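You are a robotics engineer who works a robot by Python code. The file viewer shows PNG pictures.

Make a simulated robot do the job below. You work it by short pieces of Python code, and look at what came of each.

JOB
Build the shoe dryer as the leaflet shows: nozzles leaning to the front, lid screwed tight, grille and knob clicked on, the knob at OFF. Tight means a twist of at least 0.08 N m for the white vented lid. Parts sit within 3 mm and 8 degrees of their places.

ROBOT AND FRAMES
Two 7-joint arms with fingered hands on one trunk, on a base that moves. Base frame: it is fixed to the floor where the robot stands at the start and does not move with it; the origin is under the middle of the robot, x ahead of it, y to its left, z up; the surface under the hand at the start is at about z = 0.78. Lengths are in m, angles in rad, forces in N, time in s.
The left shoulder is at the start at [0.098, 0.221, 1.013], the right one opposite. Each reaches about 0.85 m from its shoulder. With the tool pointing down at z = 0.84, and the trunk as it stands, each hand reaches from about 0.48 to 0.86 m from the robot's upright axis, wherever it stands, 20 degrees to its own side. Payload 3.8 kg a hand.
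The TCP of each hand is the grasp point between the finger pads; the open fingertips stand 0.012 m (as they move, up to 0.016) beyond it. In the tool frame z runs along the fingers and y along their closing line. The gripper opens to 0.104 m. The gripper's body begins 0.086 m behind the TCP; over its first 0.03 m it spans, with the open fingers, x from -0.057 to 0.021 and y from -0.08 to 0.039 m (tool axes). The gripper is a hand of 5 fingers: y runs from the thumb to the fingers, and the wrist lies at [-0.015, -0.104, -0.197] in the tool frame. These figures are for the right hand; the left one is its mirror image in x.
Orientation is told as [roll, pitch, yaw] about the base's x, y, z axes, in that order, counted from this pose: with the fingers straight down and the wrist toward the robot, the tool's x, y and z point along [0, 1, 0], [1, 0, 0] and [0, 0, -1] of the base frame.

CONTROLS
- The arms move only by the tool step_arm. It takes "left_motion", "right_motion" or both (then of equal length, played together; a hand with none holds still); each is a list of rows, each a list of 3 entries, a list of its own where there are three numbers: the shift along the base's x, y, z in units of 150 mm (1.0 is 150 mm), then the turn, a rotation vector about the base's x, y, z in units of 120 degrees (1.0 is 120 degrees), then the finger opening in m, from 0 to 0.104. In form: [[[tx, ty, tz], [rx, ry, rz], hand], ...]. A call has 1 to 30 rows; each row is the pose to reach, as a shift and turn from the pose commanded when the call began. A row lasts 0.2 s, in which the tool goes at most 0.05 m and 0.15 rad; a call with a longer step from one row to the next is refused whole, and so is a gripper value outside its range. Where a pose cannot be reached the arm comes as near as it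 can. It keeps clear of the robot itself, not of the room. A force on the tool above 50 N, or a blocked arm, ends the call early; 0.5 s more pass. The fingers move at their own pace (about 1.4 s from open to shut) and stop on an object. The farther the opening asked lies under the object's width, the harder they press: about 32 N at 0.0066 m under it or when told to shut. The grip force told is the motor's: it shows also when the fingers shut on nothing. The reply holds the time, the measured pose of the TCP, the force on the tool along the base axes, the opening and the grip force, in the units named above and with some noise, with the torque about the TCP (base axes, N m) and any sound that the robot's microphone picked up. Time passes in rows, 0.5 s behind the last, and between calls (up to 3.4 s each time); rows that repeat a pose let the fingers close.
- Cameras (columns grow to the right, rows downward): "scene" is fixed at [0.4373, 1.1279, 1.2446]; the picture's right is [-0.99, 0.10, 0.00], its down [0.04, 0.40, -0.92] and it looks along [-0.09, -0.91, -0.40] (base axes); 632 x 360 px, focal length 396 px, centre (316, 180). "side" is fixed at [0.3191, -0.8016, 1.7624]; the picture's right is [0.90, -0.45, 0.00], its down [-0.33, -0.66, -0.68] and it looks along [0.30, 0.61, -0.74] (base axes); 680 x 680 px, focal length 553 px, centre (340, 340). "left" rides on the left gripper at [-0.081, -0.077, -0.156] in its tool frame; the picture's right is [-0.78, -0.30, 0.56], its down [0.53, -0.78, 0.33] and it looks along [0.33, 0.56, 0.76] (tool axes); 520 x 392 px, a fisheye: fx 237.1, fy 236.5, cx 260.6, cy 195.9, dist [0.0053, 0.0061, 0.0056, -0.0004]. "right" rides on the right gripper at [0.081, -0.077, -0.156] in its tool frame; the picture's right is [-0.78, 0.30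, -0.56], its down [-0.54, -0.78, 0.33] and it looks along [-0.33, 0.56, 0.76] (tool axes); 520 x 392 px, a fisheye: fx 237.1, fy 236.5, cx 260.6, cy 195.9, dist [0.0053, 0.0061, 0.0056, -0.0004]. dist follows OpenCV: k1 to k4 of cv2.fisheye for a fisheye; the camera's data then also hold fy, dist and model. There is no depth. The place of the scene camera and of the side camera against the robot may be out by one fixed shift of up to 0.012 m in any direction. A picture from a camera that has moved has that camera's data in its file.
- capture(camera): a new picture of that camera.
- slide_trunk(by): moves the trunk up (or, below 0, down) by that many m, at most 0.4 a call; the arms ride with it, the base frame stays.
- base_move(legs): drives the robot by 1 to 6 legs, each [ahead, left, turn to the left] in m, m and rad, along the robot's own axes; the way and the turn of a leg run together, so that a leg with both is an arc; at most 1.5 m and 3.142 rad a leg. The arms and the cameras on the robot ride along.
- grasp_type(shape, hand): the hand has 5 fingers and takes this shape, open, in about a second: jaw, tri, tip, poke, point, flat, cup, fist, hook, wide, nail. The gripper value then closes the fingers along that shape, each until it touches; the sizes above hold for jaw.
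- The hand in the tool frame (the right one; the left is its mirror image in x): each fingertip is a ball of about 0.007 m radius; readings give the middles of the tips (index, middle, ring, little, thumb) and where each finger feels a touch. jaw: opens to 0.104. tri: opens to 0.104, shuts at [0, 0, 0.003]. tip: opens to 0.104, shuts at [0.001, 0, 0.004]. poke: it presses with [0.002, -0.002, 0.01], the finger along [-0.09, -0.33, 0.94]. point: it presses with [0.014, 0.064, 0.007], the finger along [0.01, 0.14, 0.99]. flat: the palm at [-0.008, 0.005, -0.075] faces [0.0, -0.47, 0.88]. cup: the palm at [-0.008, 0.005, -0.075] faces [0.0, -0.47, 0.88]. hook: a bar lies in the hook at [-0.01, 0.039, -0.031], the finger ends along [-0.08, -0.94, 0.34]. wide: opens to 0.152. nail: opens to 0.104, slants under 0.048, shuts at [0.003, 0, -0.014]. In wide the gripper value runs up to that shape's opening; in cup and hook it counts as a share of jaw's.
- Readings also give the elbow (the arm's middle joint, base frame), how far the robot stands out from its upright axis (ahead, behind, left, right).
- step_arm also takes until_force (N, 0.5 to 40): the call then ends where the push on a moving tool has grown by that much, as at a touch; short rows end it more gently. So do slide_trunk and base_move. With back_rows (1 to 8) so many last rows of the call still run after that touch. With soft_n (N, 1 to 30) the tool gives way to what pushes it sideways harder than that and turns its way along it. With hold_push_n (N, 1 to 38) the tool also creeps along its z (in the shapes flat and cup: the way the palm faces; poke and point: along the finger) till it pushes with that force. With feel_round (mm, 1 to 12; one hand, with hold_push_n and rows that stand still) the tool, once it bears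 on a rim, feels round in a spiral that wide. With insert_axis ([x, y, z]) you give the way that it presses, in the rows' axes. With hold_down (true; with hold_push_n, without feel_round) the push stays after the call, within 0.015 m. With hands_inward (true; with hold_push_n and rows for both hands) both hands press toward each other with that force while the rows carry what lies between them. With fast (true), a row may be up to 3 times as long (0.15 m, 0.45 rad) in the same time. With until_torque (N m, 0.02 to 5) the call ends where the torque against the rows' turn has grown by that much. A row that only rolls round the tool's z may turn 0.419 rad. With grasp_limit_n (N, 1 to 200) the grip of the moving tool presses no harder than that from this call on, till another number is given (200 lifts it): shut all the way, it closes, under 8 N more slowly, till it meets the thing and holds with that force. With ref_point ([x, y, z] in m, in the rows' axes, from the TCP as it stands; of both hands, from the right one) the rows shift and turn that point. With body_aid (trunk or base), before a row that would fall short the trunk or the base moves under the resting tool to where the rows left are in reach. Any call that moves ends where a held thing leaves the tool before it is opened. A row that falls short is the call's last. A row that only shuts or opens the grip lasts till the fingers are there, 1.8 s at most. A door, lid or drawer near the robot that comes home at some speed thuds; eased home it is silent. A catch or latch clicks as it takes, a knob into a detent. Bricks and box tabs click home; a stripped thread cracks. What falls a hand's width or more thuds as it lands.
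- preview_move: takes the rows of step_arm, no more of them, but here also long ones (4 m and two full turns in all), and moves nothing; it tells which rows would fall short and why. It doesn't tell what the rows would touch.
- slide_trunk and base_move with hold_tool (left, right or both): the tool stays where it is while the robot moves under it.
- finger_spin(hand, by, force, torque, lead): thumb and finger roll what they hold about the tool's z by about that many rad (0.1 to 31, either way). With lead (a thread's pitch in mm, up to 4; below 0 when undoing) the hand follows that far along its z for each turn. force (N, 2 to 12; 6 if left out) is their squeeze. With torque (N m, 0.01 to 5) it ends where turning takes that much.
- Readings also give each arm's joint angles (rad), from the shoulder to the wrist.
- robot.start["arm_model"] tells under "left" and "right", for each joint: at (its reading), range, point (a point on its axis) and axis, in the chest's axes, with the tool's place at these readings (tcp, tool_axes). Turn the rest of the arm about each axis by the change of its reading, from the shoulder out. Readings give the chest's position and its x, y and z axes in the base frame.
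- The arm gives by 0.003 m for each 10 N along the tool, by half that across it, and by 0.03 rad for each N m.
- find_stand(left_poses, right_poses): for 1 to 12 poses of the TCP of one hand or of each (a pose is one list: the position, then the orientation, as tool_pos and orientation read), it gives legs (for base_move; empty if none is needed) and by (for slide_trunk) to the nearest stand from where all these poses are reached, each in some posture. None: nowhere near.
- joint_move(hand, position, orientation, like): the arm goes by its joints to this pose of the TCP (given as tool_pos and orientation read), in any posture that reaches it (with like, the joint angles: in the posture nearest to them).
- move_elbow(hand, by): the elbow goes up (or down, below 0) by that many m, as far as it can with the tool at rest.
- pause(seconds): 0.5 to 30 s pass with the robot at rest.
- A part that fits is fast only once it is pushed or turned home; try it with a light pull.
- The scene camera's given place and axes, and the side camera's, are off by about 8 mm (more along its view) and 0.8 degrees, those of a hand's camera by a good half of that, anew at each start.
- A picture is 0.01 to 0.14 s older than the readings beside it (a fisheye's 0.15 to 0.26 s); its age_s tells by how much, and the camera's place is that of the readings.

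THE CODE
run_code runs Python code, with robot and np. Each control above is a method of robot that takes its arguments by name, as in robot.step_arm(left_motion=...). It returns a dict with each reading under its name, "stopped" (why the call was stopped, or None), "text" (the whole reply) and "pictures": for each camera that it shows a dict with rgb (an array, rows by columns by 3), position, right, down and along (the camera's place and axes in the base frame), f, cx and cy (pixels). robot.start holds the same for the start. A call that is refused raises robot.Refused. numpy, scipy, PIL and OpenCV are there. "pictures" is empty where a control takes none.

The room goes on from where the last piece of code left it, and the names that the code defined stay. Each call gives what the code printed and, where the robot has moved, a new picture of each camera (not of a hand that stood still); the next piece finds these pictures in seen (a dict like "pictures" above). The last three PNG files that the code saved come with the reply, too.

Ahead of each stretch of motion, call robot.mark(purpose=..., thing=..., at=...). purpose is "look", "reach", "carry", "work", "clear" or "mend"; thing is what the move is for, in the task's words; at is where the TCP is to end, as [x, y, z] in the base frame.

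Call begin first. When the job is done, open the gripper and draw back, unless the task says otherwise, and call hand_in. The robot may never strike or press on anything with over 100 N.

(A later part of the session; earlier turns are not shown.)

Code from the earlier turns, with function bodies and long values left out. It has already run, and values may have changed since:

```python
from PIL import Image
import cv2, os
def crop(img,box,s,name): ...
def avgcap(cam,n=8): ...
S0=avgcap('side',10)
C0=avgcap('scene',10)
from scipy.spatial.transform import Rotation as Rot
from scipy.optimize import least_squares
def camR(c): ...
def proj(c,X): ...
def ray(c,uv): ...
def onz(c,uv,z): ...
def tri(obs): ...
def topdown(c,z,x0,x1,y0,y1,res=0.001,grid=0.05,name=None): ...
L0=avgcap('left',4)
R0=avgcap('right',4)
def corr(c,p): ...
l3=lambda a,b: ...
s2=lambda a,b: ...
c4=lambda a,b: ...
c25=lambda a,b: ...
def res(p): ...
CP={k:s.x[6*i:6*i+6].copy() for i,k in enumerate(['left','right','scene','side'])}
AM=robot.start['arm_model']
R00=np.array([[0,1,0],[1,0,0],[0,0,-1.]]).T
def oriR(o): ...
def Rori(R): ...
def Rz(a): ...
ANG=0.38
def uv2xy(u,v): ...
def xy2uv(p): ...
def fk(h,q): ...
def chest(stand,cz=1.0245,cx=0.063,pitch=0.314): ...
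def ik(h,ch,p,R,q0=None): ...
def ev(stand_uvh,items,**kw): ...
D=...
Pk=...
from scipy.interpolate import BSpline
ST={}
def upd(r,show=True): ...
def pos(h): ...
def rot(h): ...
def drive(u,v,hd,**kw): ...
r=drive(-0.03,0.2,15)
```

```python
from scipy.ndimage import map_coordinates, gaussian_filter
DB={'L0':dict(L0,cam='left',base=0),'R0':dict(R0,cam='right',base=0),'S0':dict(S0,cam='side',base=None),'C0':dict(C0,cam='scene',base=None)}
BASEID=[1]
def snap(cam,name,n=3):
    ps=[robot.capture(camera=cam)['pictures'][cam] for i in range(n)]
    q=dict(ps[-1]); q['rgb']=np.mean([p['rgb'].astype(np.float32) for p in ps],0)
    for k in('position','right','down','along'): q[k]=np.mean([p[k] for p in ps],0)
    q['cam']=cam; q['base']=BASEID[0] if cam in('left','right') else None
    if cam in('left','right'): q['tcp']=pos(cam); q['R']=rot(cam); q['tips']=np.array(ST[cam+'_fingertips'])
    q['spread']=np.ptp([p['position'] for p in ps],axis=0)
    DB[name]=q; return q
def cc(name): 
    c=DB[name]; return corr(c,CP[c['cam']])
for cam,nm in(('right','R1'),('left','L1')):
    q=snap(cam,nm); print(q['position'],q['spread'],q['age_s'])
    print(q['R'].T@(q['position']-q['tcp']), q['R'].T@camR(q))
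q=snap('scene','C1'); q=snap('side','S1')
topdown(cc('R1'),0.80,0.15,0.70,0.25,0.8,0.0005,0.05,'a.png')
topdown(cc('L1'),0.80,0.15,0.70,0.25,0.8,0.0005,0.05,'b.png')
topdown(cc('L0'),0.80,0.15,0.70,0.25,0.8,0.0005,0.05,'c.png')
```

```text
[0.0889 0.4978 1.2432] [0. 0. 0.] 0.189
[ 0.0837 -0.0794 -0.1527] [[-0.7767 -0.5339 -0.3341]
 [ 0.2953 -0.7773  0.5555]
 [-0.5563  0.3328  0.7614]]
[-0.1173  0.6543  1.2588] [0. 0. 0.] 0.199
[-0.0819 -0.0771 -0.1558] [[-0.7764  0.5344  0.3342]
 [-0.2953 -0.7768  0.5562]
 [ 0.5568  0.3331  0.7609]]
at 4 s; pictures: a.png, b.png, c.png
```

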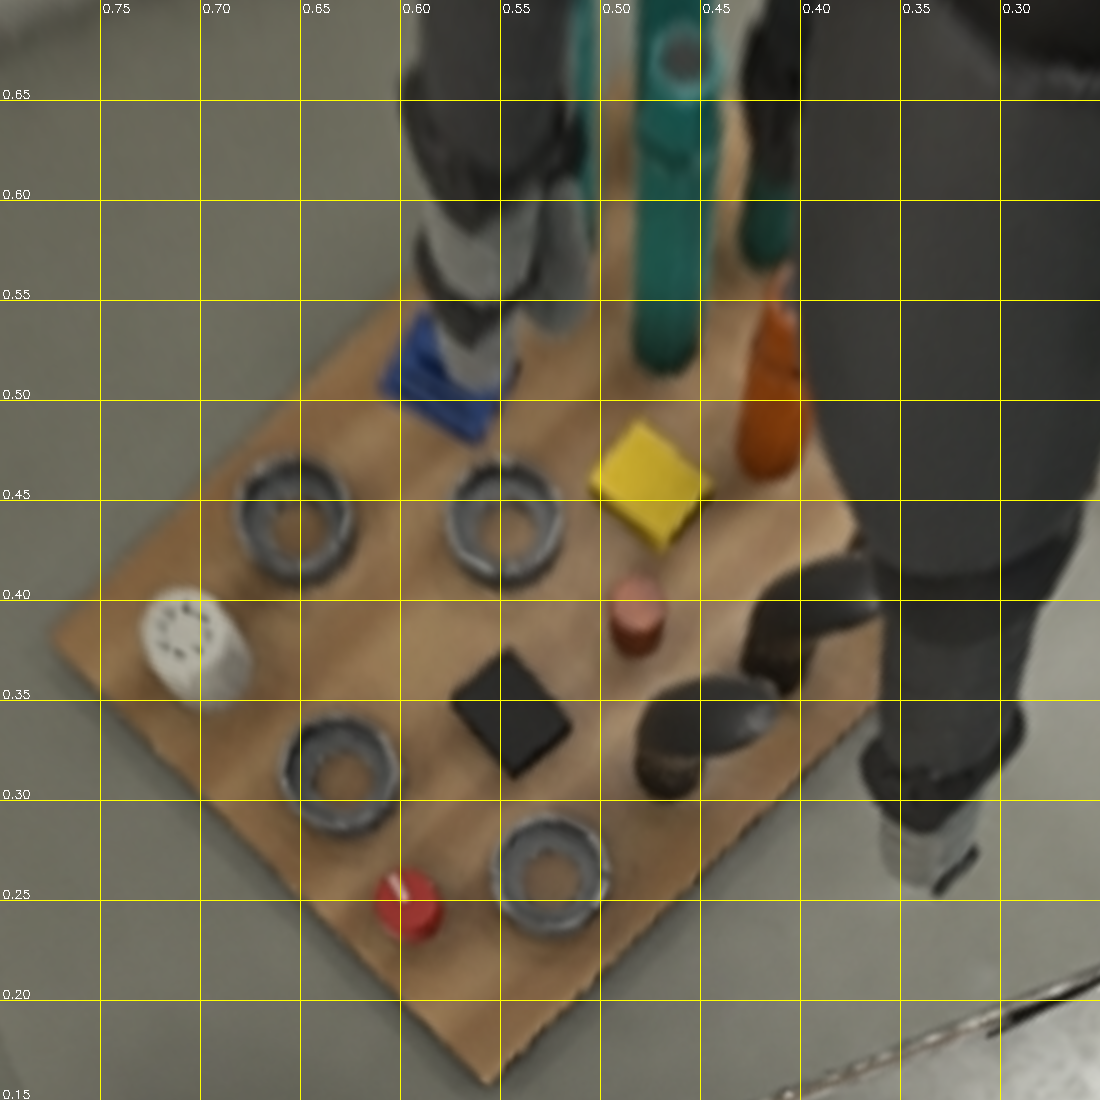

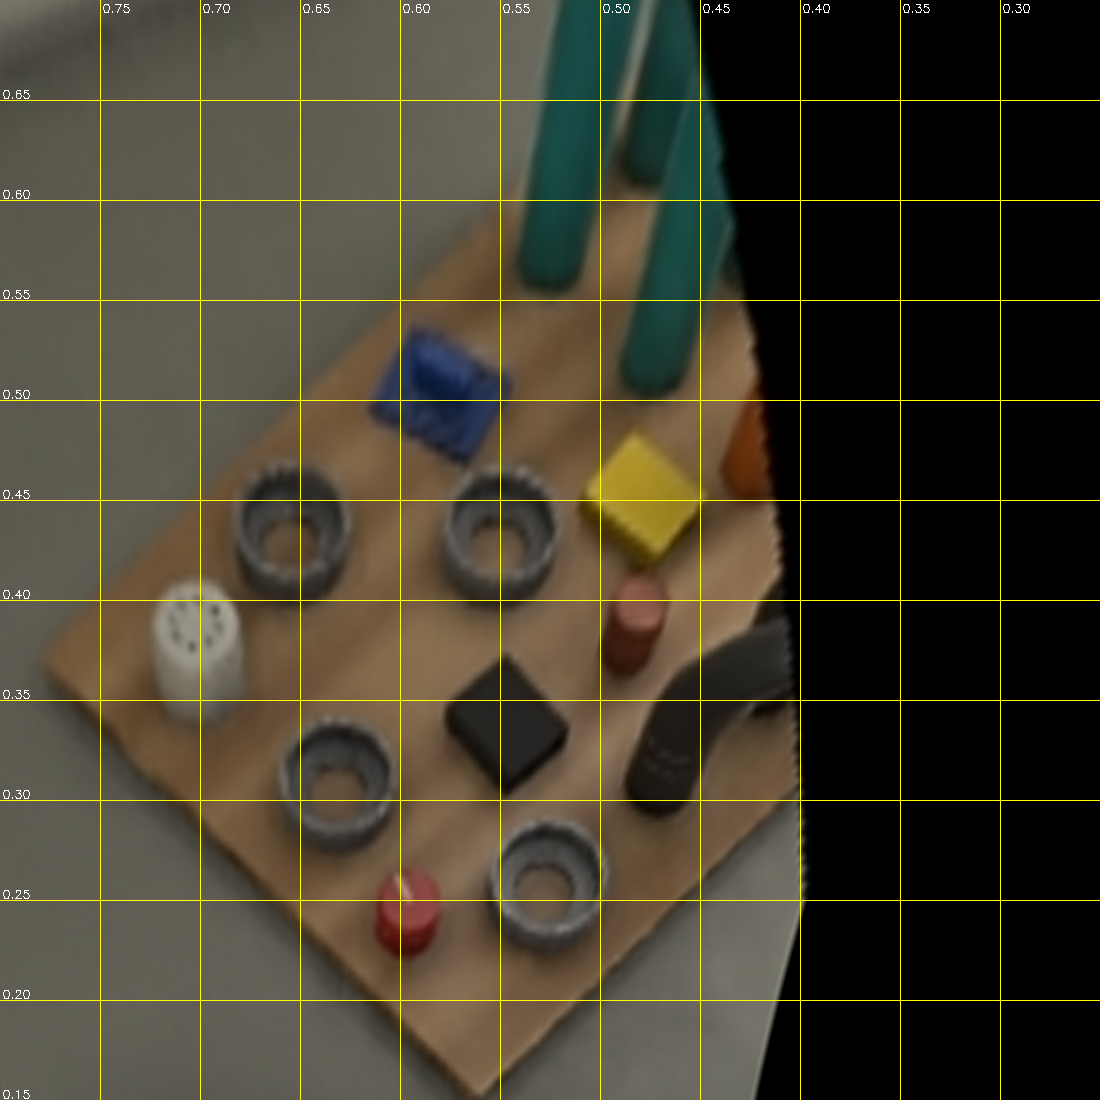

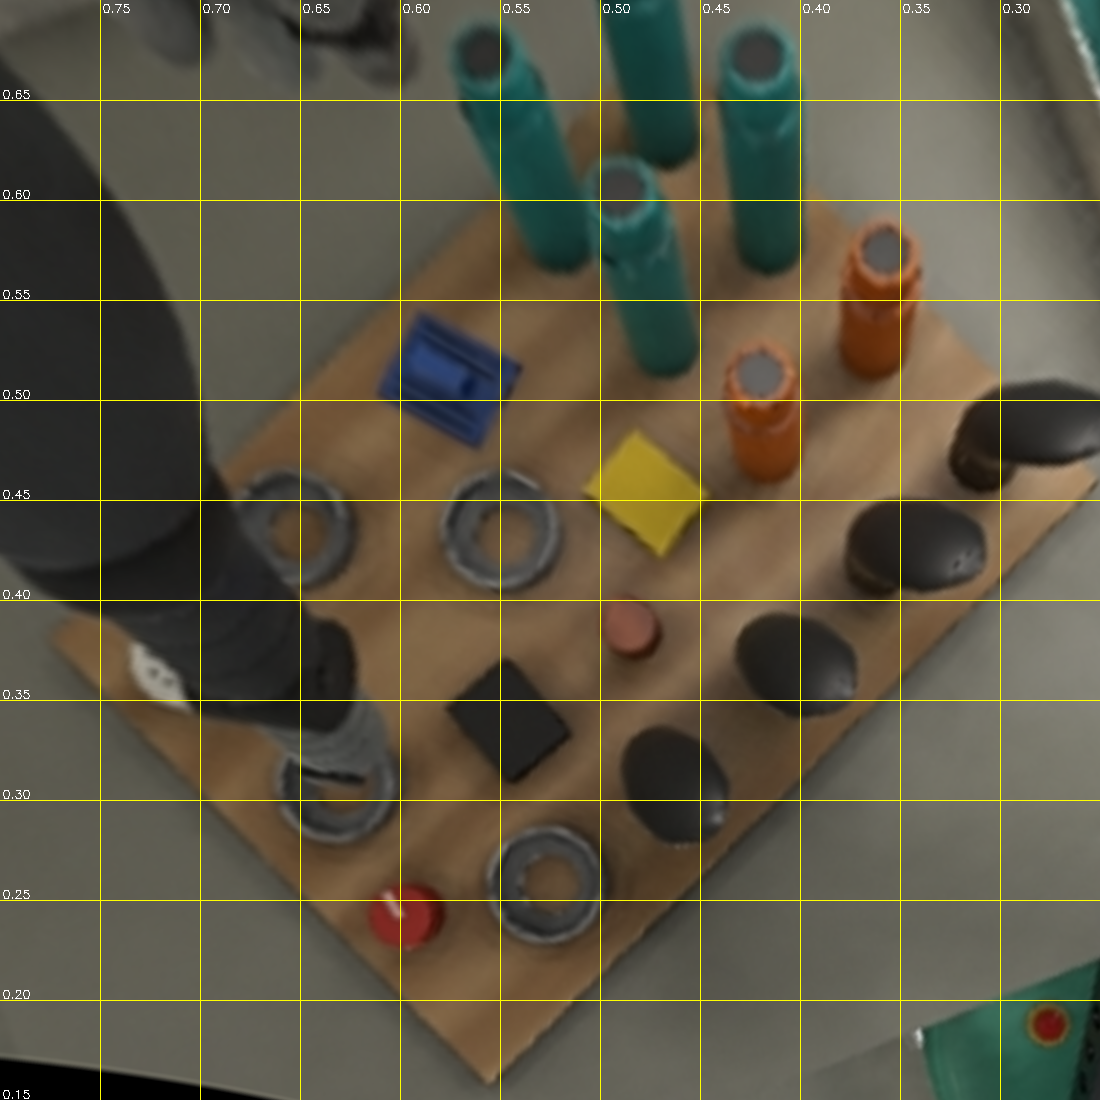

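```python
from scipy.spatial.transform import Slerp
def yawR(deg): return oriR([0,0,ANG+np.radians(deg)])
def P3(u,v,z): return np.r_[uv2xy(u,v),z]
def path(h,ctrl,R1=None,op=None,n=None,v=0.04,w=0.12,rs=(0,1),os_=(0,1),p0=None,R0_=None,op0=None):
    """smooth path from the present pose through control points; returns list of (p,R,opening)"""
    p0=pos(h) if p0 is None else np.array(p0); Ra=rot(h) if R0_ is None else R0_; R1=Ra if R1 is None else R1
    op0=OP[h] if op0 is None else op0; op=op0 if op is None else op
    C=np.array([p0]+[np.array(c,float) for c in ctrl]); k=min(2,len(C)-1)
    kn=np.r_[[0]*k,np.linspace(0,1,len(C)-k+1),[1]*k]; D=BSpline(kn,C,k)(np.linspace(0,1,400))
    s=np.r_[0,np.cumsum(np.linalg.norm(np.diff(D,axis=0),axis=1))]; L=s[-1]
    rv=Rot.from_matrix(R1@Ra.T).as_rotvec(); A=np.linalg.norm(rv)
    if n is None: n=int(max(2,np.ceil(L/v*1.3),np.ceil(A/w*1.3/(rs[1]-rs[0]))))
    t=np.arange(1,n+1)/n; e=t-0.3*np.sin(2*np.pi*t)/(2*np.pi)*1.0
    out=[]
    for x in e:
        p=np.array([np.interp(x*L,s,D[:,i]) for i in range(3)]) if L>1e-9 else p0
        a=np.clip((x-rs[0])/(rs[1]-rs[0]),0,1); b=np.clip((x-os_[0])/(os_[1]-os_[0]),0,1)
        out.append((p,Rot.from_rotvec(rv*a).as_matrix()@Ra,op0+(op-op0)*b))
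    return out
OP={'left':0.104,'right':0.104}
def rows(h,tr):
    p0=pos(h);Ra=rot(h)
    return [[[float(x) for x in (p-p0)/0.15],[float(x) for x in Rot.from_matrix(R@Ra.T).as_rotvec()/(2*np.pi/3)],float(np.clip(o,0,0.104))] for p,R,o in tr]
def pad(left,right):
    if left and right:
        n=max(len(left),len(right)); left=left+[left[-1]]*(n-len(left)); right=right+[right[-1]]*(n-len(right))
    return left,right
def prev(left=None,right=None):
    left,right=pad(left,right); kw={}
    if left: kw['left_motion']=rows('left',left)
    if right: kw['right_motion']=rows('right',right)
    r=robot.preview_move(**kw); print('preview',len(left or right),r['text']); return r
def go(left=None,right=None,show=True,**kw):
    left,right=pad(left,right)
    if left: kw['left_motion']=rows('left',left)
    if right: kw['right_motion']=rows('right',right)
    r=upd(robot.step_arm(**kw),show)
    for h,t in(('left',left),('right',right)):
        if t:
            OP[h]=t[-1][2]
            if show: print('   err',h,np.round((pos(h)-t[-1][0])*1000,1),np.round(np.degrees(Rot.from_matrix(rot(h)@t[-1][1].T).as_rotvec()),2))
    return r
tR=path('right',[[0.40,0.535,1.02],[0.438,0.549,0.90]],yawR(25),0.088)
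tL=path('left',[P3(0.48,0.66,0.96)],yawR(10),0.088,n=len(tR))
prev(tL,tR)
```

```text
preview 11 every row is in reach
left fingertips at the last pose, as now bent (base frame): [[0.254, 0.815, 0.957], [0.246, 0.83, 0.956], [0.181, 0.809, 1.015], [0.173, 0.818, 1.021], [0.149, 0.76, 0.958]]
right fingertips at the last pose, as now bent (base frame): [[0.469, 0.597, 0.896], [0.482, 0.586, 0.895], [0.449, 0.527, 0.954], [0.456, 0.519, 0.961], [0.394, 0.506, 0.897]]
at 4 s; pictures: scene, side
```

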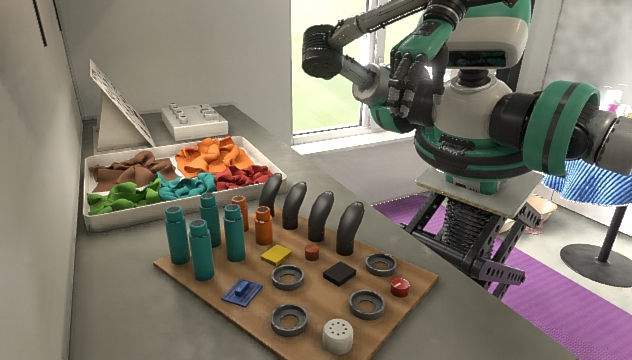

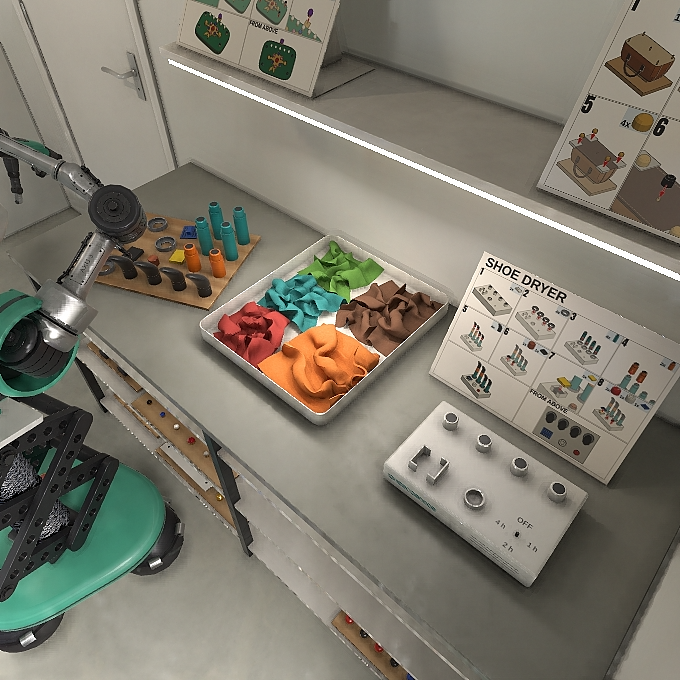

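```python
tR=path('right',[[0.40,0.535,1.02],[0.438,0.549,0.88]],yawR(25),0.088,n=13)
tL=path('left',[P3(0.48,0.66,0.96)],yawR(10),0.088,n=13)
robot.mark(purpose='reach',thing='grey ring',at=[0.438,0.549,0.88])
r=go(tL,tR); print(r['text'])
for cam,nm in(('right','R2'),('left','L2')):
    q=snap(cam,nm); print(q['position'],q['spread'],r['pictures'][cam]['position'])
    print(q['R'].T@(q['position']-q['tcp']), q['R'].T@camR(q))
crop(DB['R2']['rgb'],(0,0,520,392),3,'a.png'); crop(DB['L2']['rgb'],(0,0,520,392),3,'b.png')
```

```text
t 7.2 stopped: None | base [-0.1019, 0.1669, 0.66]
   left [0.2019, 0.7905, 0.96] [-0.001, -0.003, 0.553] F [-0.9, 0.1, 0.0] T [0.03, -0.02, 0.01] op 0.0846 g 0.0 elb [0.05 0.71] 1.11
   right [0.4359, 0.5484, 0.8776] [-0.002, 0.003, 0.81] F [-0.4, 0.1, 0.0] T [0.0, 0.01, 0.0] op 0.0881 g 0.1 elb [ 0.42 -0.02] 1.05
   >> ["left joints allow a turn about the tool's z of: [1.745, -1.745]", "right joints allow a turn about the tool's z of: [1.571, -0.524]"]
   err left [ 0.9 -0.5  0. ] [ 0.04 -0.18 -0.09]
   err right [-2.1 -0.6 -2.4] [-0.2   0.03 -0.36]
time: 7.2
left_tool_pos: [0.2019, 0.7905, 0.96]
left_orientation: [-0.001, -0.003, 0.553]
left_ft_force: [-0.9, 0.1, 0.0]
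left_torque: [0.03, -0.02, 0.01]
left_opening: 0.0846
left_finger_force: 0.0
left_shape: tri
left_fingertips: [[-0.0076, 0.0445, 0.006], [0.0097, 0.0419, 0.0041], [0.0248, -0.0075, -0.0582], [0.0362, -0.0077, -0.0651], [0.0007, -0.0348, 0.0062]]
left_joint angles: [-0.466, 2.044, 1.011, 1.696, 1.644, -1.1, 0.466]
left_elbow: [-0.2147, 0.6767, 1.1089]
right_tool_pos: [0.4359, 0.5484, 0.8776]
right_orientation: [-0.002, 0.003, 0.81]
right_ft_force: [-0.4, 0.1, 0.0]
right_torque: [0.0, 0.01, 0.0]
right_opening: 0.0881
right_finger_force: 0.1
right_shape: tri
right_fingertips: [[0.0088, 0.0508, 0.004], [-0.0093, 0.0504, 0.004], [-0.0248, -0.0076, -0.0553], [-0.0359, -0.0077, -0.0625], [-0.0002, -0.0513, 0.0027]]
right_joint angles: [2.011, 0.478, -1.546, 1.534, -1.983, 1.267, -2.175]
right_elbow: [0.395, 0.1387, 1.0471]
left joints allow a turn about the tool's z of: [1.745, -1.745]
right joints allow a turn about the tool's z of: [1.571, -0.524]
trunk travel left (down, up): [-0.109, 0.347]
robot x, y, heading: [-0.1019, 0.1669, 0.66]
stands out: [0.731, 0.375, 0.544, 0.394]
chest position: [-0.0522, 0.2077, 1.0234]
chest axes: [[0.7521, 0.5806, -0.3119], [-0.6112, 0.7915, -0.0003], [0.2467, 0.1908, 0.9501]]
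Traceback (most recent call last):
  File "code11", line 7, in <module>
    q=snap(cam,nm); print(q['position'],q['spread'],r['pictures'][cam]['position'])
                                                    ~~~~~~~~~~~~~^^^^^
KeyError: 'right'
at 7 s; pictures: scene, right, left, side
```

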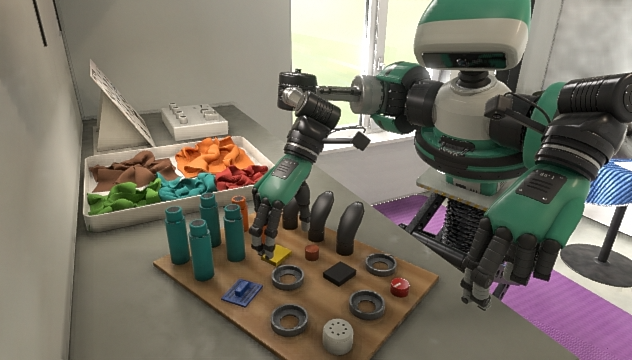

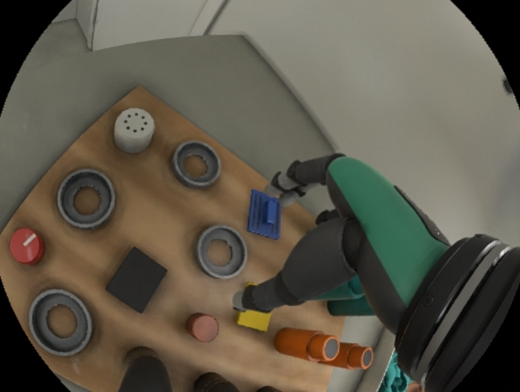

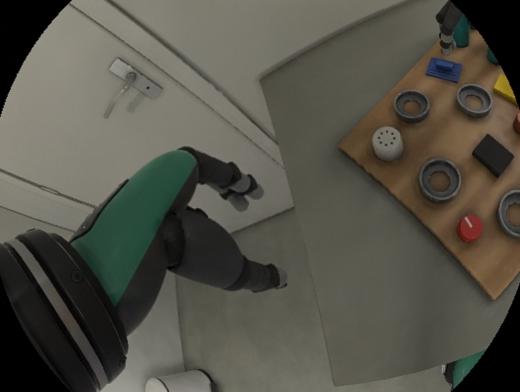

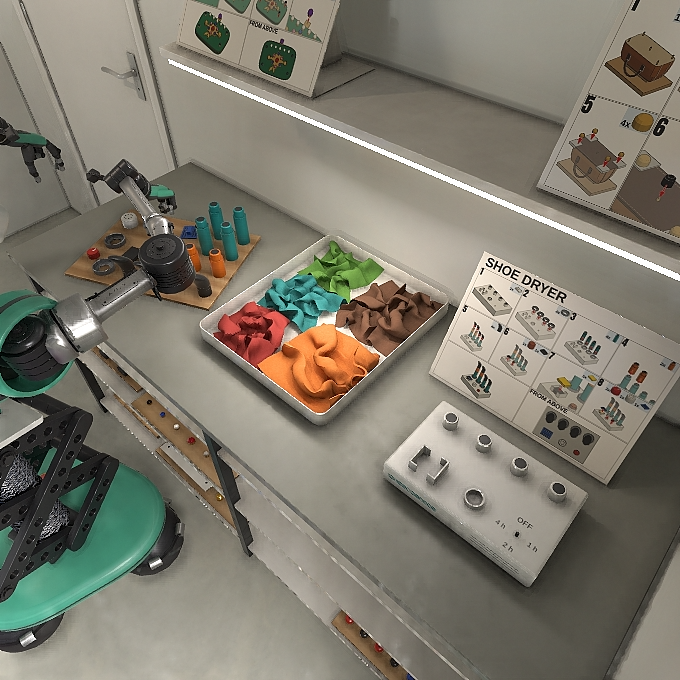

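```python
for cam,nm in(('right','R2'),('left','L2')):
    q=snap(cam,nm); print(q['position'],q['spread'],seen[cam]['position'])
    print(q['R'].T@(q['position']-q['tcp']), q['R'].T@camR(q))
snap('scene','C2'); snap('side','S2')
def over(name,pts,box=None,s=3,fn='a.png',col=(0,255,0),gain=1.0,c=None):
    c=cc(name) if c is None else c; img=np.clip(DB[name]['rgb']*gain,0,255).astype(np.uint8)
    if box is None: box=(0,0,img.shape[1],img.shape[0])
    box=tuple(int(b) for b in box)
    im=np.array(Image.fromarray(img).crop(box).resize((int((box[2]-box[0])*s),int((box[3]-box[1])*s)),Image.BICUBIC))
    cols=[(0,255,0),(255,0,255),(0,255,255),(255,255,0),(255,80,80)]
    for j,P_ in enumerate(pts):
        P_=np.asarray(P_,float)
        if len(P_)==0: continue
        uv=proj(c,P_) if P_.shape[-1]==3 else P_
        for p in (uv.reshape(-1,2)-box[:2])*s-0.5:
            cv2.circle(im,(int(round(p[0]*16)),int(round(p[1]*16))),18,cols[j%5],-1,cv2.LINE_AA,4)
    if fn: Image.fromarray(im).save(fn)
    return im
for nm,fn in(('R2','a.png'),('L2','b.png')):
    q=DB[nm]; over(nm,[q['tcp']+q['tips']@q['R'].T],fn=fn,gain=1.3)
```

```text
[0.3222 0.5514 1.0326] [0. 0. 0.] [0.3222 0.5514 1.0326]
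[ 0.0841 -0.0767 -0.1549] [[-0.7759 -0.536  -0.3328]
 [ 0.2969 -0.7756  0.557 ]
 [-0.5566  0.3334  0.7609]]
[0.1765 0.6802 1.1169] [0. 0. 0.] [0.1765 0.6802 1.1169]
[-0.0807 -0.0791 -0.1571] [[-0.7761  0.5358  0.3325]
 [-0.2978 -0.7762  0.5557]
 [ 0.5558  0.3322  0.762 ]]
at 7 s; pictures: a.png, b.png
```

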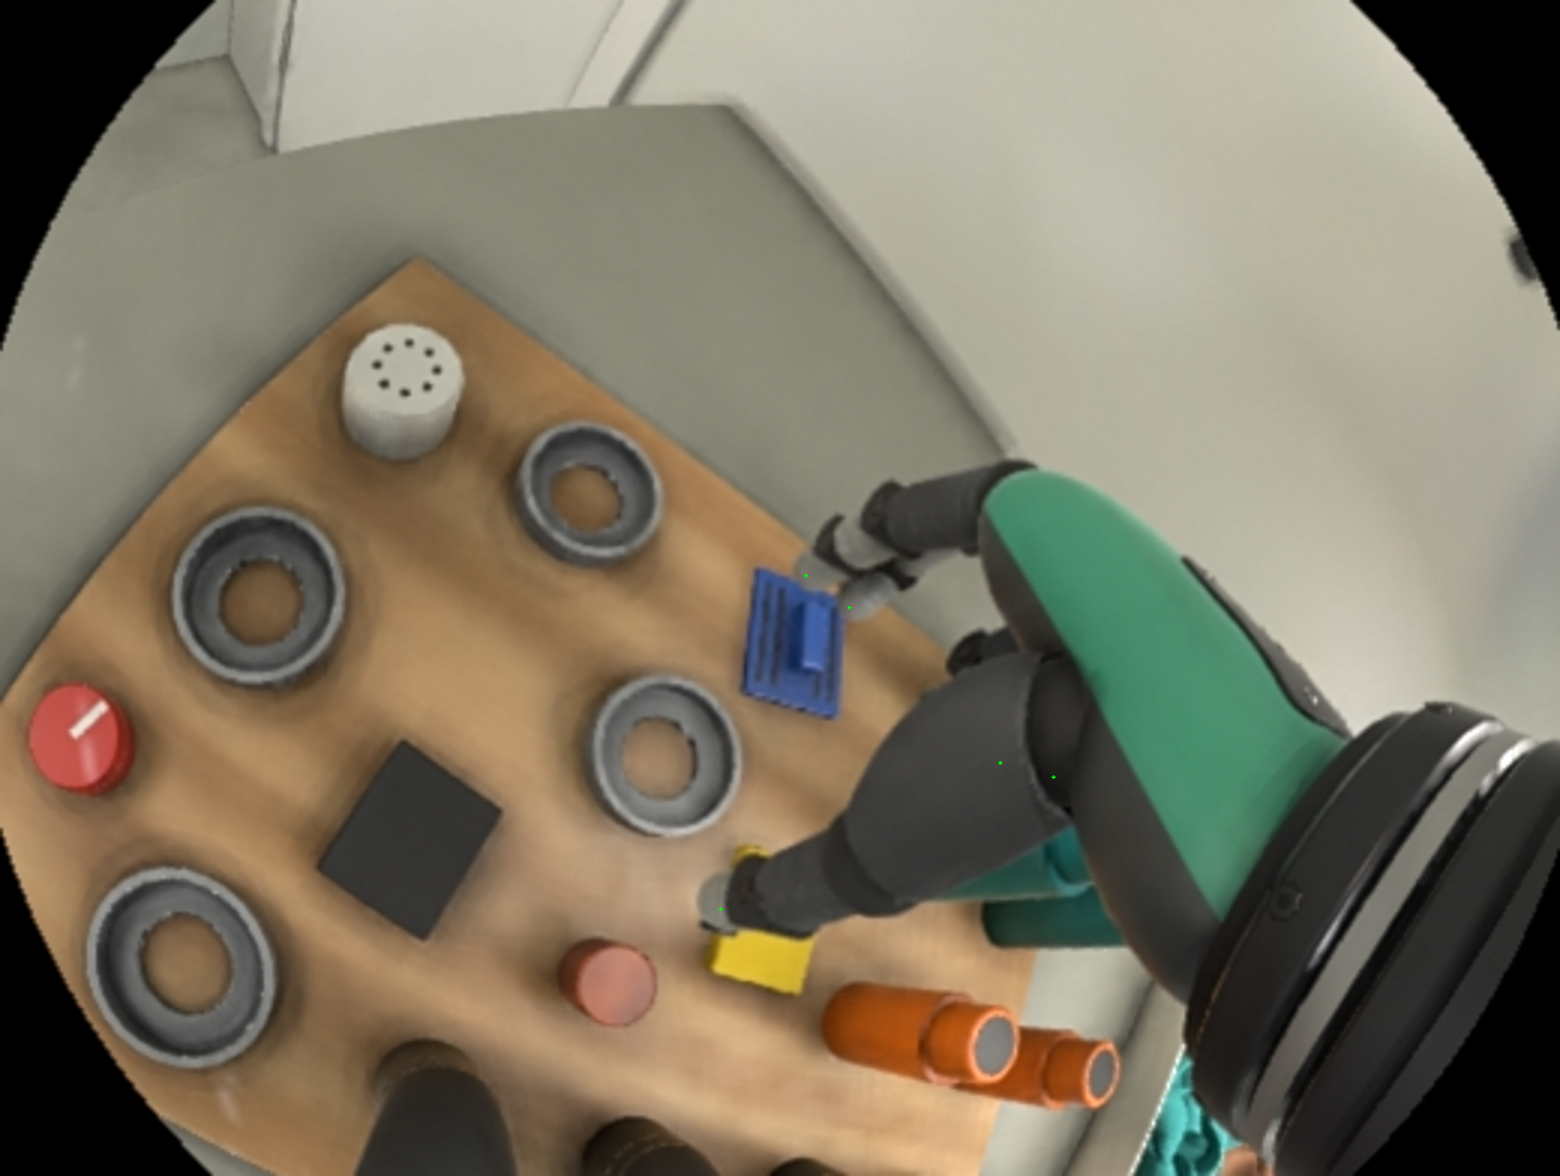

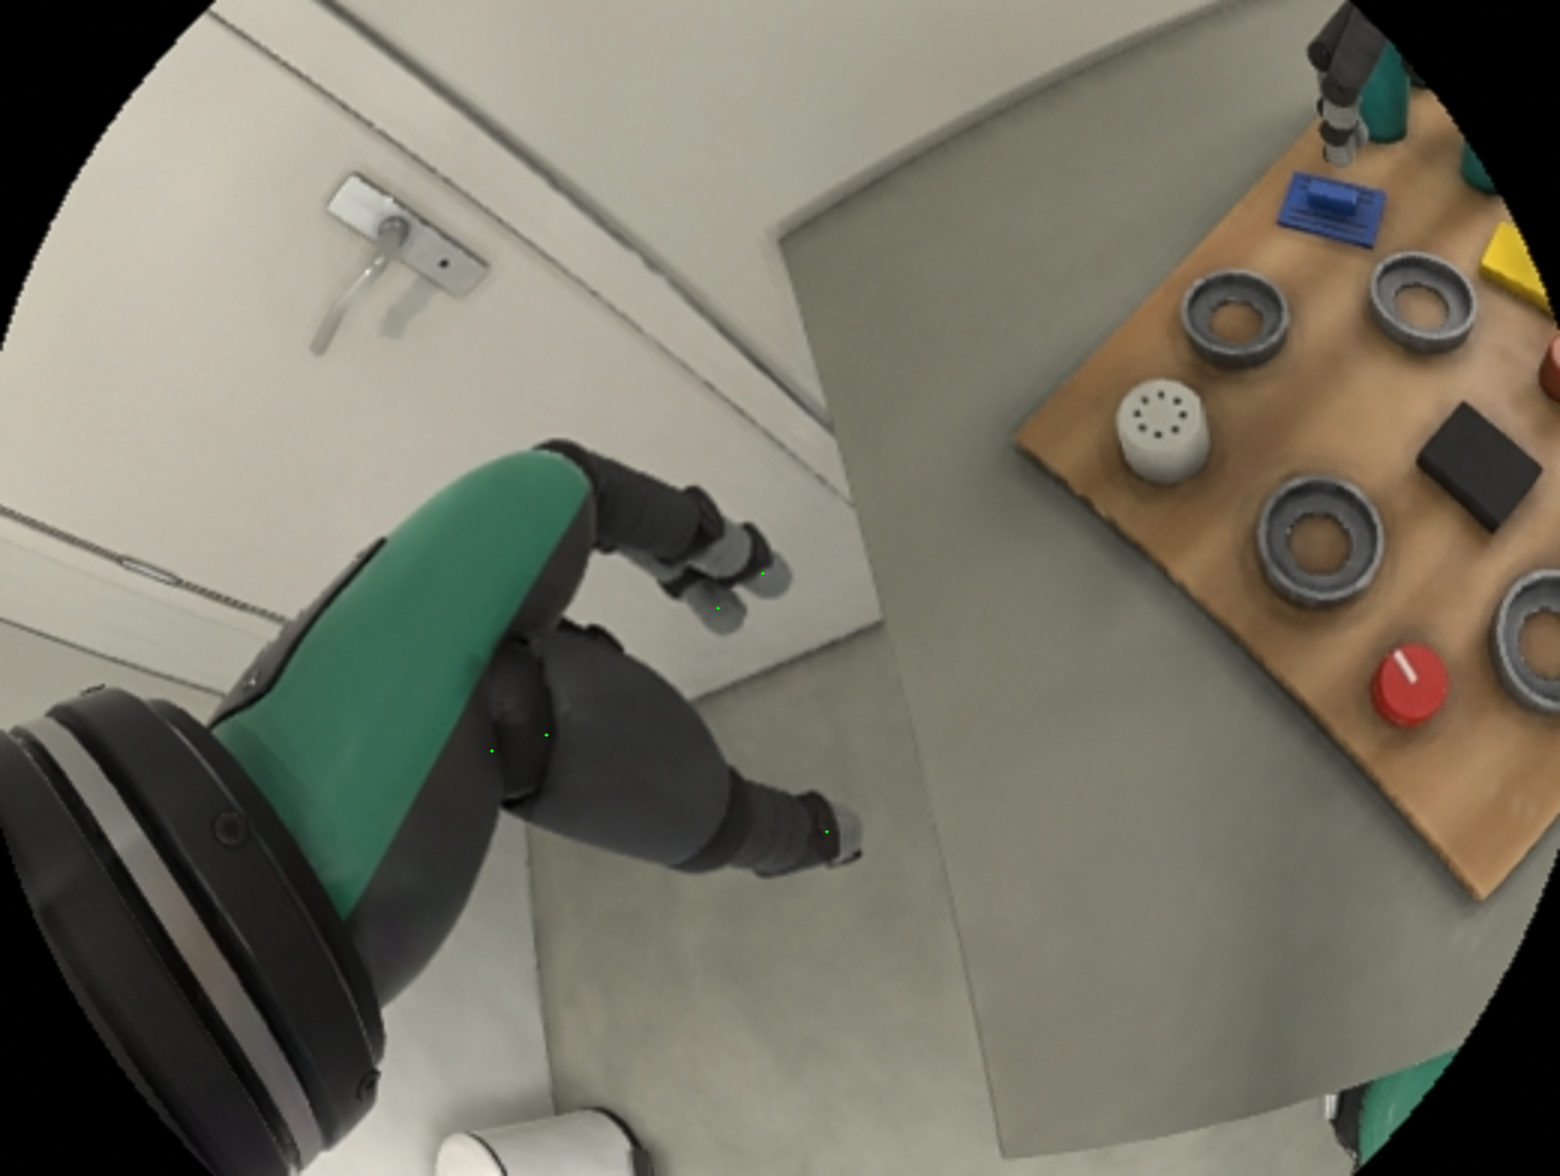

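```python
FE={'blue':lambda I:I[...,2],'lum':lambda I:I.mean(-1),
    'tealdisc':lambda I:I[...,1]-I[...,0]*1.0,'ordisc':lambda I:I[...,0]-I[...,2],'red':lambda I:I[...,0]-I[...,1],'G':lambda I:I[...,1],'Rr':lambda I:I[...,0]}
def circ(p,r,n=36,R=None):
    a=np.arange(n)*2*np.pi/n; d=np.stack([np.cos(a),np.sin(a),0*a],-1)
    if R is not None: d=d@R.T
    return np.asarray(p)+r*d,d
def find(name,X,D,fe,mode,w=3.0,c=None,thr=0):
    """X points, D outward 3d directions -> measured uv, normals, strength"""
    c=cc(name) if c is None else c; F=FE[fe](DB[name]['rgb']) if isinstance(fe,str) else fe(DB[name]['rgb'])
    uv=proj(c,X); T=np.roll(uv,-1,0)-np.roll(uv,1,0) if D is None else None
    return uv,F
def sample(F,uv,nrm,w,mode):
    t=np.arange(-w-1,w+1.001,0.25); tg=np.stack([-nrm[:,1],nrm[:,0]],-1); pr=0
    for o in(-0.7,0,0.7):
        Q=uv[:,None,:]+o*tg[:,None,:]+t[None,:,None]*nrm[:,None,:]
        pr=pr+map_coordinates(F,[Q[...,1]-0.5,Q[...,0]-0.5],order=3,mode='nearest')/3
    from scipy.ndimage import gaussian_filter1d as g1
    if mode=='ridge': sc=-g1(pr,3.5,axis=1,order=2)*16
    elif mode=='valley': sc=g1(pr,3.5,axis=1,order=2)*16
    elif mode=='up': sc=g1(pr,2,axis=1,order=1)*4
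    elif mode=='down': sc=-g1(pr,2,axis=1,order=1)*4
    else: sc=np.abs(g1(pr,2,axis=1,order=1))*4
    i=np.argmax(sc[:,4:-4],1)+4; k=np.arange(len(uv)); a,b,c_=sc[k,i-1],sc[k,i],sc[k,i+1]
    ok=(b>=a)&(b>=c_)&(b>0); d=t[i]+0.25*np.clip(0.5*(a-c_)/np.where(np.abs(a-2*b+c_)<1e-9,-1e-9,a-2*b+c_),-1,1)
    return d,np.where(ok,b,0)
def circ_meas(name,p,r,fe,mode,w=3,c=None,n=36,R=None):
    c=cc(name) if c is None else c; X,D=circ(p,r,n,R); uv=proj(c,X); T=np.roll(uv,-1,0)-np.roll(uv,1,0); nr=np.stack([T[:,1],-T[:,0]],-1); nr/=np.linalg.norm(nr,axis=1,keepdims=True)
    if np.sum(nr*(uv-uv.mean(0)))<0: nr=-nr
    F=FE[fe](DB[name]['rgb']); d,st=sample(F,uv,nr,w,mode)
    return uv+d[:,None]*nr,nr,st,D
def circ_fit(name,p,r,fe,mode,ws=(5,3,2),c=None,n=36,fit_r=False,mask=None):
    """2d fit at fixed height"""
    c=cc(name) if c is None else c; p=np.array(p,float)
    for w in ws:
        m,nr,st,D=circ_meas(name,p,r,fe,mode,w,c,n); ok=st>0.3*np.percentile(st,70)
        if mask is not None: ok&=mask(m,D)
        if ok.sum()<6: return None
        f=lambda x:np.sum((proj(c,np.r_[x[:2],p[2]]+(x[2] if fit_r else r)*D[ok])-m[ok])*nr[ok],1)
        s=least_squares(f,np.r_[p[:2],r],loss='cauchy',f_scale=0.4,x_scale=0.001); p[:2]=s.x[:2]
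        if fit_r: r=s.x[2]
    good=np.abs(s.fun)<0.8; idx=np.where(ok)[0][good]
    return dict(p=p,r=r,m=m[idx],nr=nr[idx],D=D[idx],rms=np.sqrt(np.mean(s.fun[good]**2)),frac=len(idx)/n)
TY={'ring':dict(r=0.0275,fe='blue',mode='ridge'),'teal':dict(r=0.0105,fe='tealdisc',mode='up'),'orange':dict(r=0.0105,fe='ordisc',mode='up'),
    'knob':dict(r=0.015,fe='Rr',mode='down'),'pel':dict(r=0.012,fe='blue',mode='down'),'lid':dict(r=0.0205,fe='blue',mode='down'),'sp':dict(r=0.0105,fe='lum',mode='up')}
OBJ={'r1':['ring',[0.437,0.549,0.802]],'r2':['ring',[0.437,0.654,0.802]],'r3':['ring',[0.312,0.632,0.802]],'r4':['ring',[0.259,0.527,0.802]],
'tA':['teal',[0.6404,0.4689,0.8977]],'tB':['teal',[0.5886,0.4163,0.8977]],'tC':['teal',[0.5869,0.5204,0.8977]],'tD':['teal',[0.5348,0.4688,0.8977]],
'oA':['orange',[0.5348,0.3646,0.8625]],'oB':['orange',[0.4807,0.4169,0.8625]],'knob':['knob',[0.2439,0.5948,0.8077]],'pel':['pel',[0.3858,0.4834,0.809]],'lid':['lid',[0.368,0.70,0.818]]}
VIS={'L0':'r1 r4 tA tB tC tD oA oB knob pel','R0':'tA tB tC tD oA oB','R1':'r1 r2 r3 r4 tD knob pel lid','L1':'r1 r2 r3 r4 knob pel lid','R2':'r1 r2 r3 r4 oA oB knob pel lid','L2':'r1 r2 r3 knob lid',
'C1':'r1 r2 r3 r4 tA tB tC tD oA oB knob pel lid','S1':'tA tB tC tD oA oB r1 r2'}
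MEAS={}
def measure(name,objs,ws=(5,3,2),show=True):
    out=[]
    for o in objs:
        t=TY[OBJ[o][0]]; f=circ_fit(name,OBJ[o][1],t['r'],t['fe'],t['mode'],ws=ws,fit_r=True)
        if f is None: print(name,o,'none'); continue
        MEAS[name,o]=f; out.append(f['m'])
        if show: print(name,o,np.round((f['p']-OBJ[o][1])*1000,1)[:2],'r %.4f rms %.2f frac %.2f'%(f['r'],f['rms'],f['frac']))
    return out
ims={}
for nm,v in VIS.items(): ims[nm]=measure(nm,v.split(),ws=(3,2,2) if nm[0] in 'S' else (4,3,2))
over('R2',ims['R2'],fn='a.png'); over('C1',ims['C1'],box=(140,160,450,360),s=5,fn='b.png'); over('L0',ims['L0'],box=(220,110,440,380),s=5,fn='c.png')
```

```text
L0 r1 [-1.3  1.4] r 0.0275 rms 0.13 frac 0.92
L0 r4 [-1. -0.] r 0.0275 rms 0.10 frac 0.97
L0 tA [ 0.1 -0.2] r 0.0083 rms 0.08 frac 1.00
L0 tB [-1.8 -0.7] r 0.0090 rms 0.06 frac 1.00
L0 tC [0.5 1.7] r 0.0086 rms 0.09 frac 1.00
L0 tD [-1.   0.7] r 0.0093 rms 0.11 frac 1.00
L0 oA [-1.6 -1.7] r 0.0094 rms 0.10 frac 1.00
L0 oB [-0.1 -0.4] r 0.0100 rms 0.07 frac 1.00
L0 knob [-1.2  0.7] r 0.0139 rms 0.21 frac 0.86
L0 pel [-0.9  0.1] r 0.0118 rms 0.15 frac 0.89
R0 tA [0.9 0.1] r 0.0084 rms 0.05 frac 0.78
R0 tB [-0.   0.8] r 0.0095 rms 0.12 frac 1.00
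R0 tC [1.3 1.9] r 0.0086 rms 0.07 frac 0.81
R0 tD [0.5 1.3] r 0.0093 rms 0.14 frac 1.00
R0 oA [-0.8 -0.6] r 0.0094 rms 0.05 frac 1.00
R0 oB [0.3 0.8] r 0.0096 rms 0.07 frac 1.00
R1 r1 [ 4.9 -0.7] r 0.0278 rms 0.18 frac 1.00
R1 r2 [ 6.3 -0.6] r 0.0277 rms 0.22 frac 0.94
R1 r3 [ 2.8 -1. ] r 0.0277 rms 0.19 frac 1.00
R1 r4 [ 4.7 -1.7] r 0.0277 rms 0.20 frac 1.00
R1 tD [ 7.4 -2. ] r 0.0087 rms 0.18 frac 1.00
R1 knob [ 2.9 -0. ] r 0.0141 rms 0.20 frac 0.83
R1 pel [ 5.5 -2.6] r 0.0121 rms 0.22 frac 0.81
R1 lid [ 4.3 -0.7] r 0.0207 rms 0.18 frac 0.81
L1 r1 [0.1 0.1] r 0.0274 rms 0.18 frac 1.00
L1 r2 [ 2. -0.] r 0.0277 rms 0.14 frac 1.00
L1 r3 [-0.5 -0.8] r 0.0277 rms 0.12 frac 1.00
L1 r4 [ 2.1 -1.2] r 0.0274 rms 0.16 frac 1.00
L1 knob [-1.6  1.6] r 0.0131 rms 0.21 frac 0.92
L1 pel [1.5 0.2] r 0.0114 rms 0.38 frac 0.94
L1 lid [-0.2  0.2] r 0.0202 rms 0.11 frac 0.97
R2 r1 [1.3 3.2] r 0.0281 rms 0.12 frac 1.00
R2 r2 [2.8 5.3] r 0.0279 rms 0.14 frac 1.00
R2 r3 [-2.5  3.6] r 0.0278 rms 0.17 frac 1.00
R2 r4 [-0.3  1.5] r 0.0278 rms 0.26 frac 0.97
R2 oA [ 7.9 -8.4] r 0.0100 rms 0.13 frac 1.00
R2 oB [ 6.6 -4.3] r 0.0110 rms 0.09 frac 1.00
R2 knob [-0.4  5. ] r 0.0147 rms 0.15 frac 1.00
R2 pel [2.1 1. ] r 0.0128 rms 0.11 frac 1.00
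R2 lid [0.7 4. ] r 0.0218 rms 0.34 frac 0.64
L2 r1 [ 1.6 -1.8] r 0.0280 rms 0.06 frac 1.00
L2 r2 [2.9 0.1] r 0.0280 rms 0.08 frac 1.00
L2 r3 [-2.6 -1.2] r 0.0278 rms 0.09 frac 1.00
L2 knob [-1.6  1.1] r 0.0146 rms 0.14 frac 1.00
L2 lid [-1.2  1.2] r 0.0216 rms 0.17 frac 0.58
C1 r1 [-1.5 -0.4] r 0.0271 rms 0.16 frac 1.00
C1 r2 [-0.8 -2.6] r 0.0273 rms 0.20 frac 0.94
C1 r3 [-4.3 -4.6] r 0.0273 rms 0.12 frac 0.97
C1 r4 [-0.3 -3.1] r 0.0273 rms 0.15 frac 0.94
C1 tA [-0.2  0.8] r 0.0086 rms 0.23 frac 0.92
C1 tB [-1.5  0.7] r 0.0090 rms 0.21 frac 0.94
C1 tC [ 0.8 -0.8] r 0.0093 rms 0.21 frac 0.94
C1 tD [ 0.1 -0. ] r 0.0084 rms 0.23 frac 0.86
C1 oA [-1.   2.6] r 0.0079 rms 0.12 frac 1.00
C1 oB [0.5 0.3] r 0.0083 rms 0.11 frac 1.00
C1 knob [-1.3 -0.8] r 0.0154 rms 0.22 frac 0.97
C1 pel [-0.3 -1.2] r 0.0130 rms 0.30 frac 0.58
C1 lid [-1.5 -3. ] r 0.0199 rms 0.19 frac 0.78
S1 tA [-0.7  0.7] r 0.0078 rms 0.03 frac 0.61
S1 tB [-2.9  2.3] r 0.0088 rms 0.15 frac 0.83
S1 tC [0.1 1.6] r 0.0075 rms 0.06 frac 0.58
S1 tD [-1.2  1.1] r 0.0079 rms 0.06 frac 0.61
S1 oA [-1.4  0.5] r 0.0085 rms 0.10 frac 0.92
S1 oB [-0.7  1.9] r 0.0090 rms 0.07 frac 1.00
S1 r1 [-0.8  1.5] r 0.0276 rms 0.18 frac 0.97
S1 r2 [ 0.4 -0.4] r 0.0274 rms 0.21 frac 0.94
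at 7 s; pictures: a.png, b.png, c.png
```

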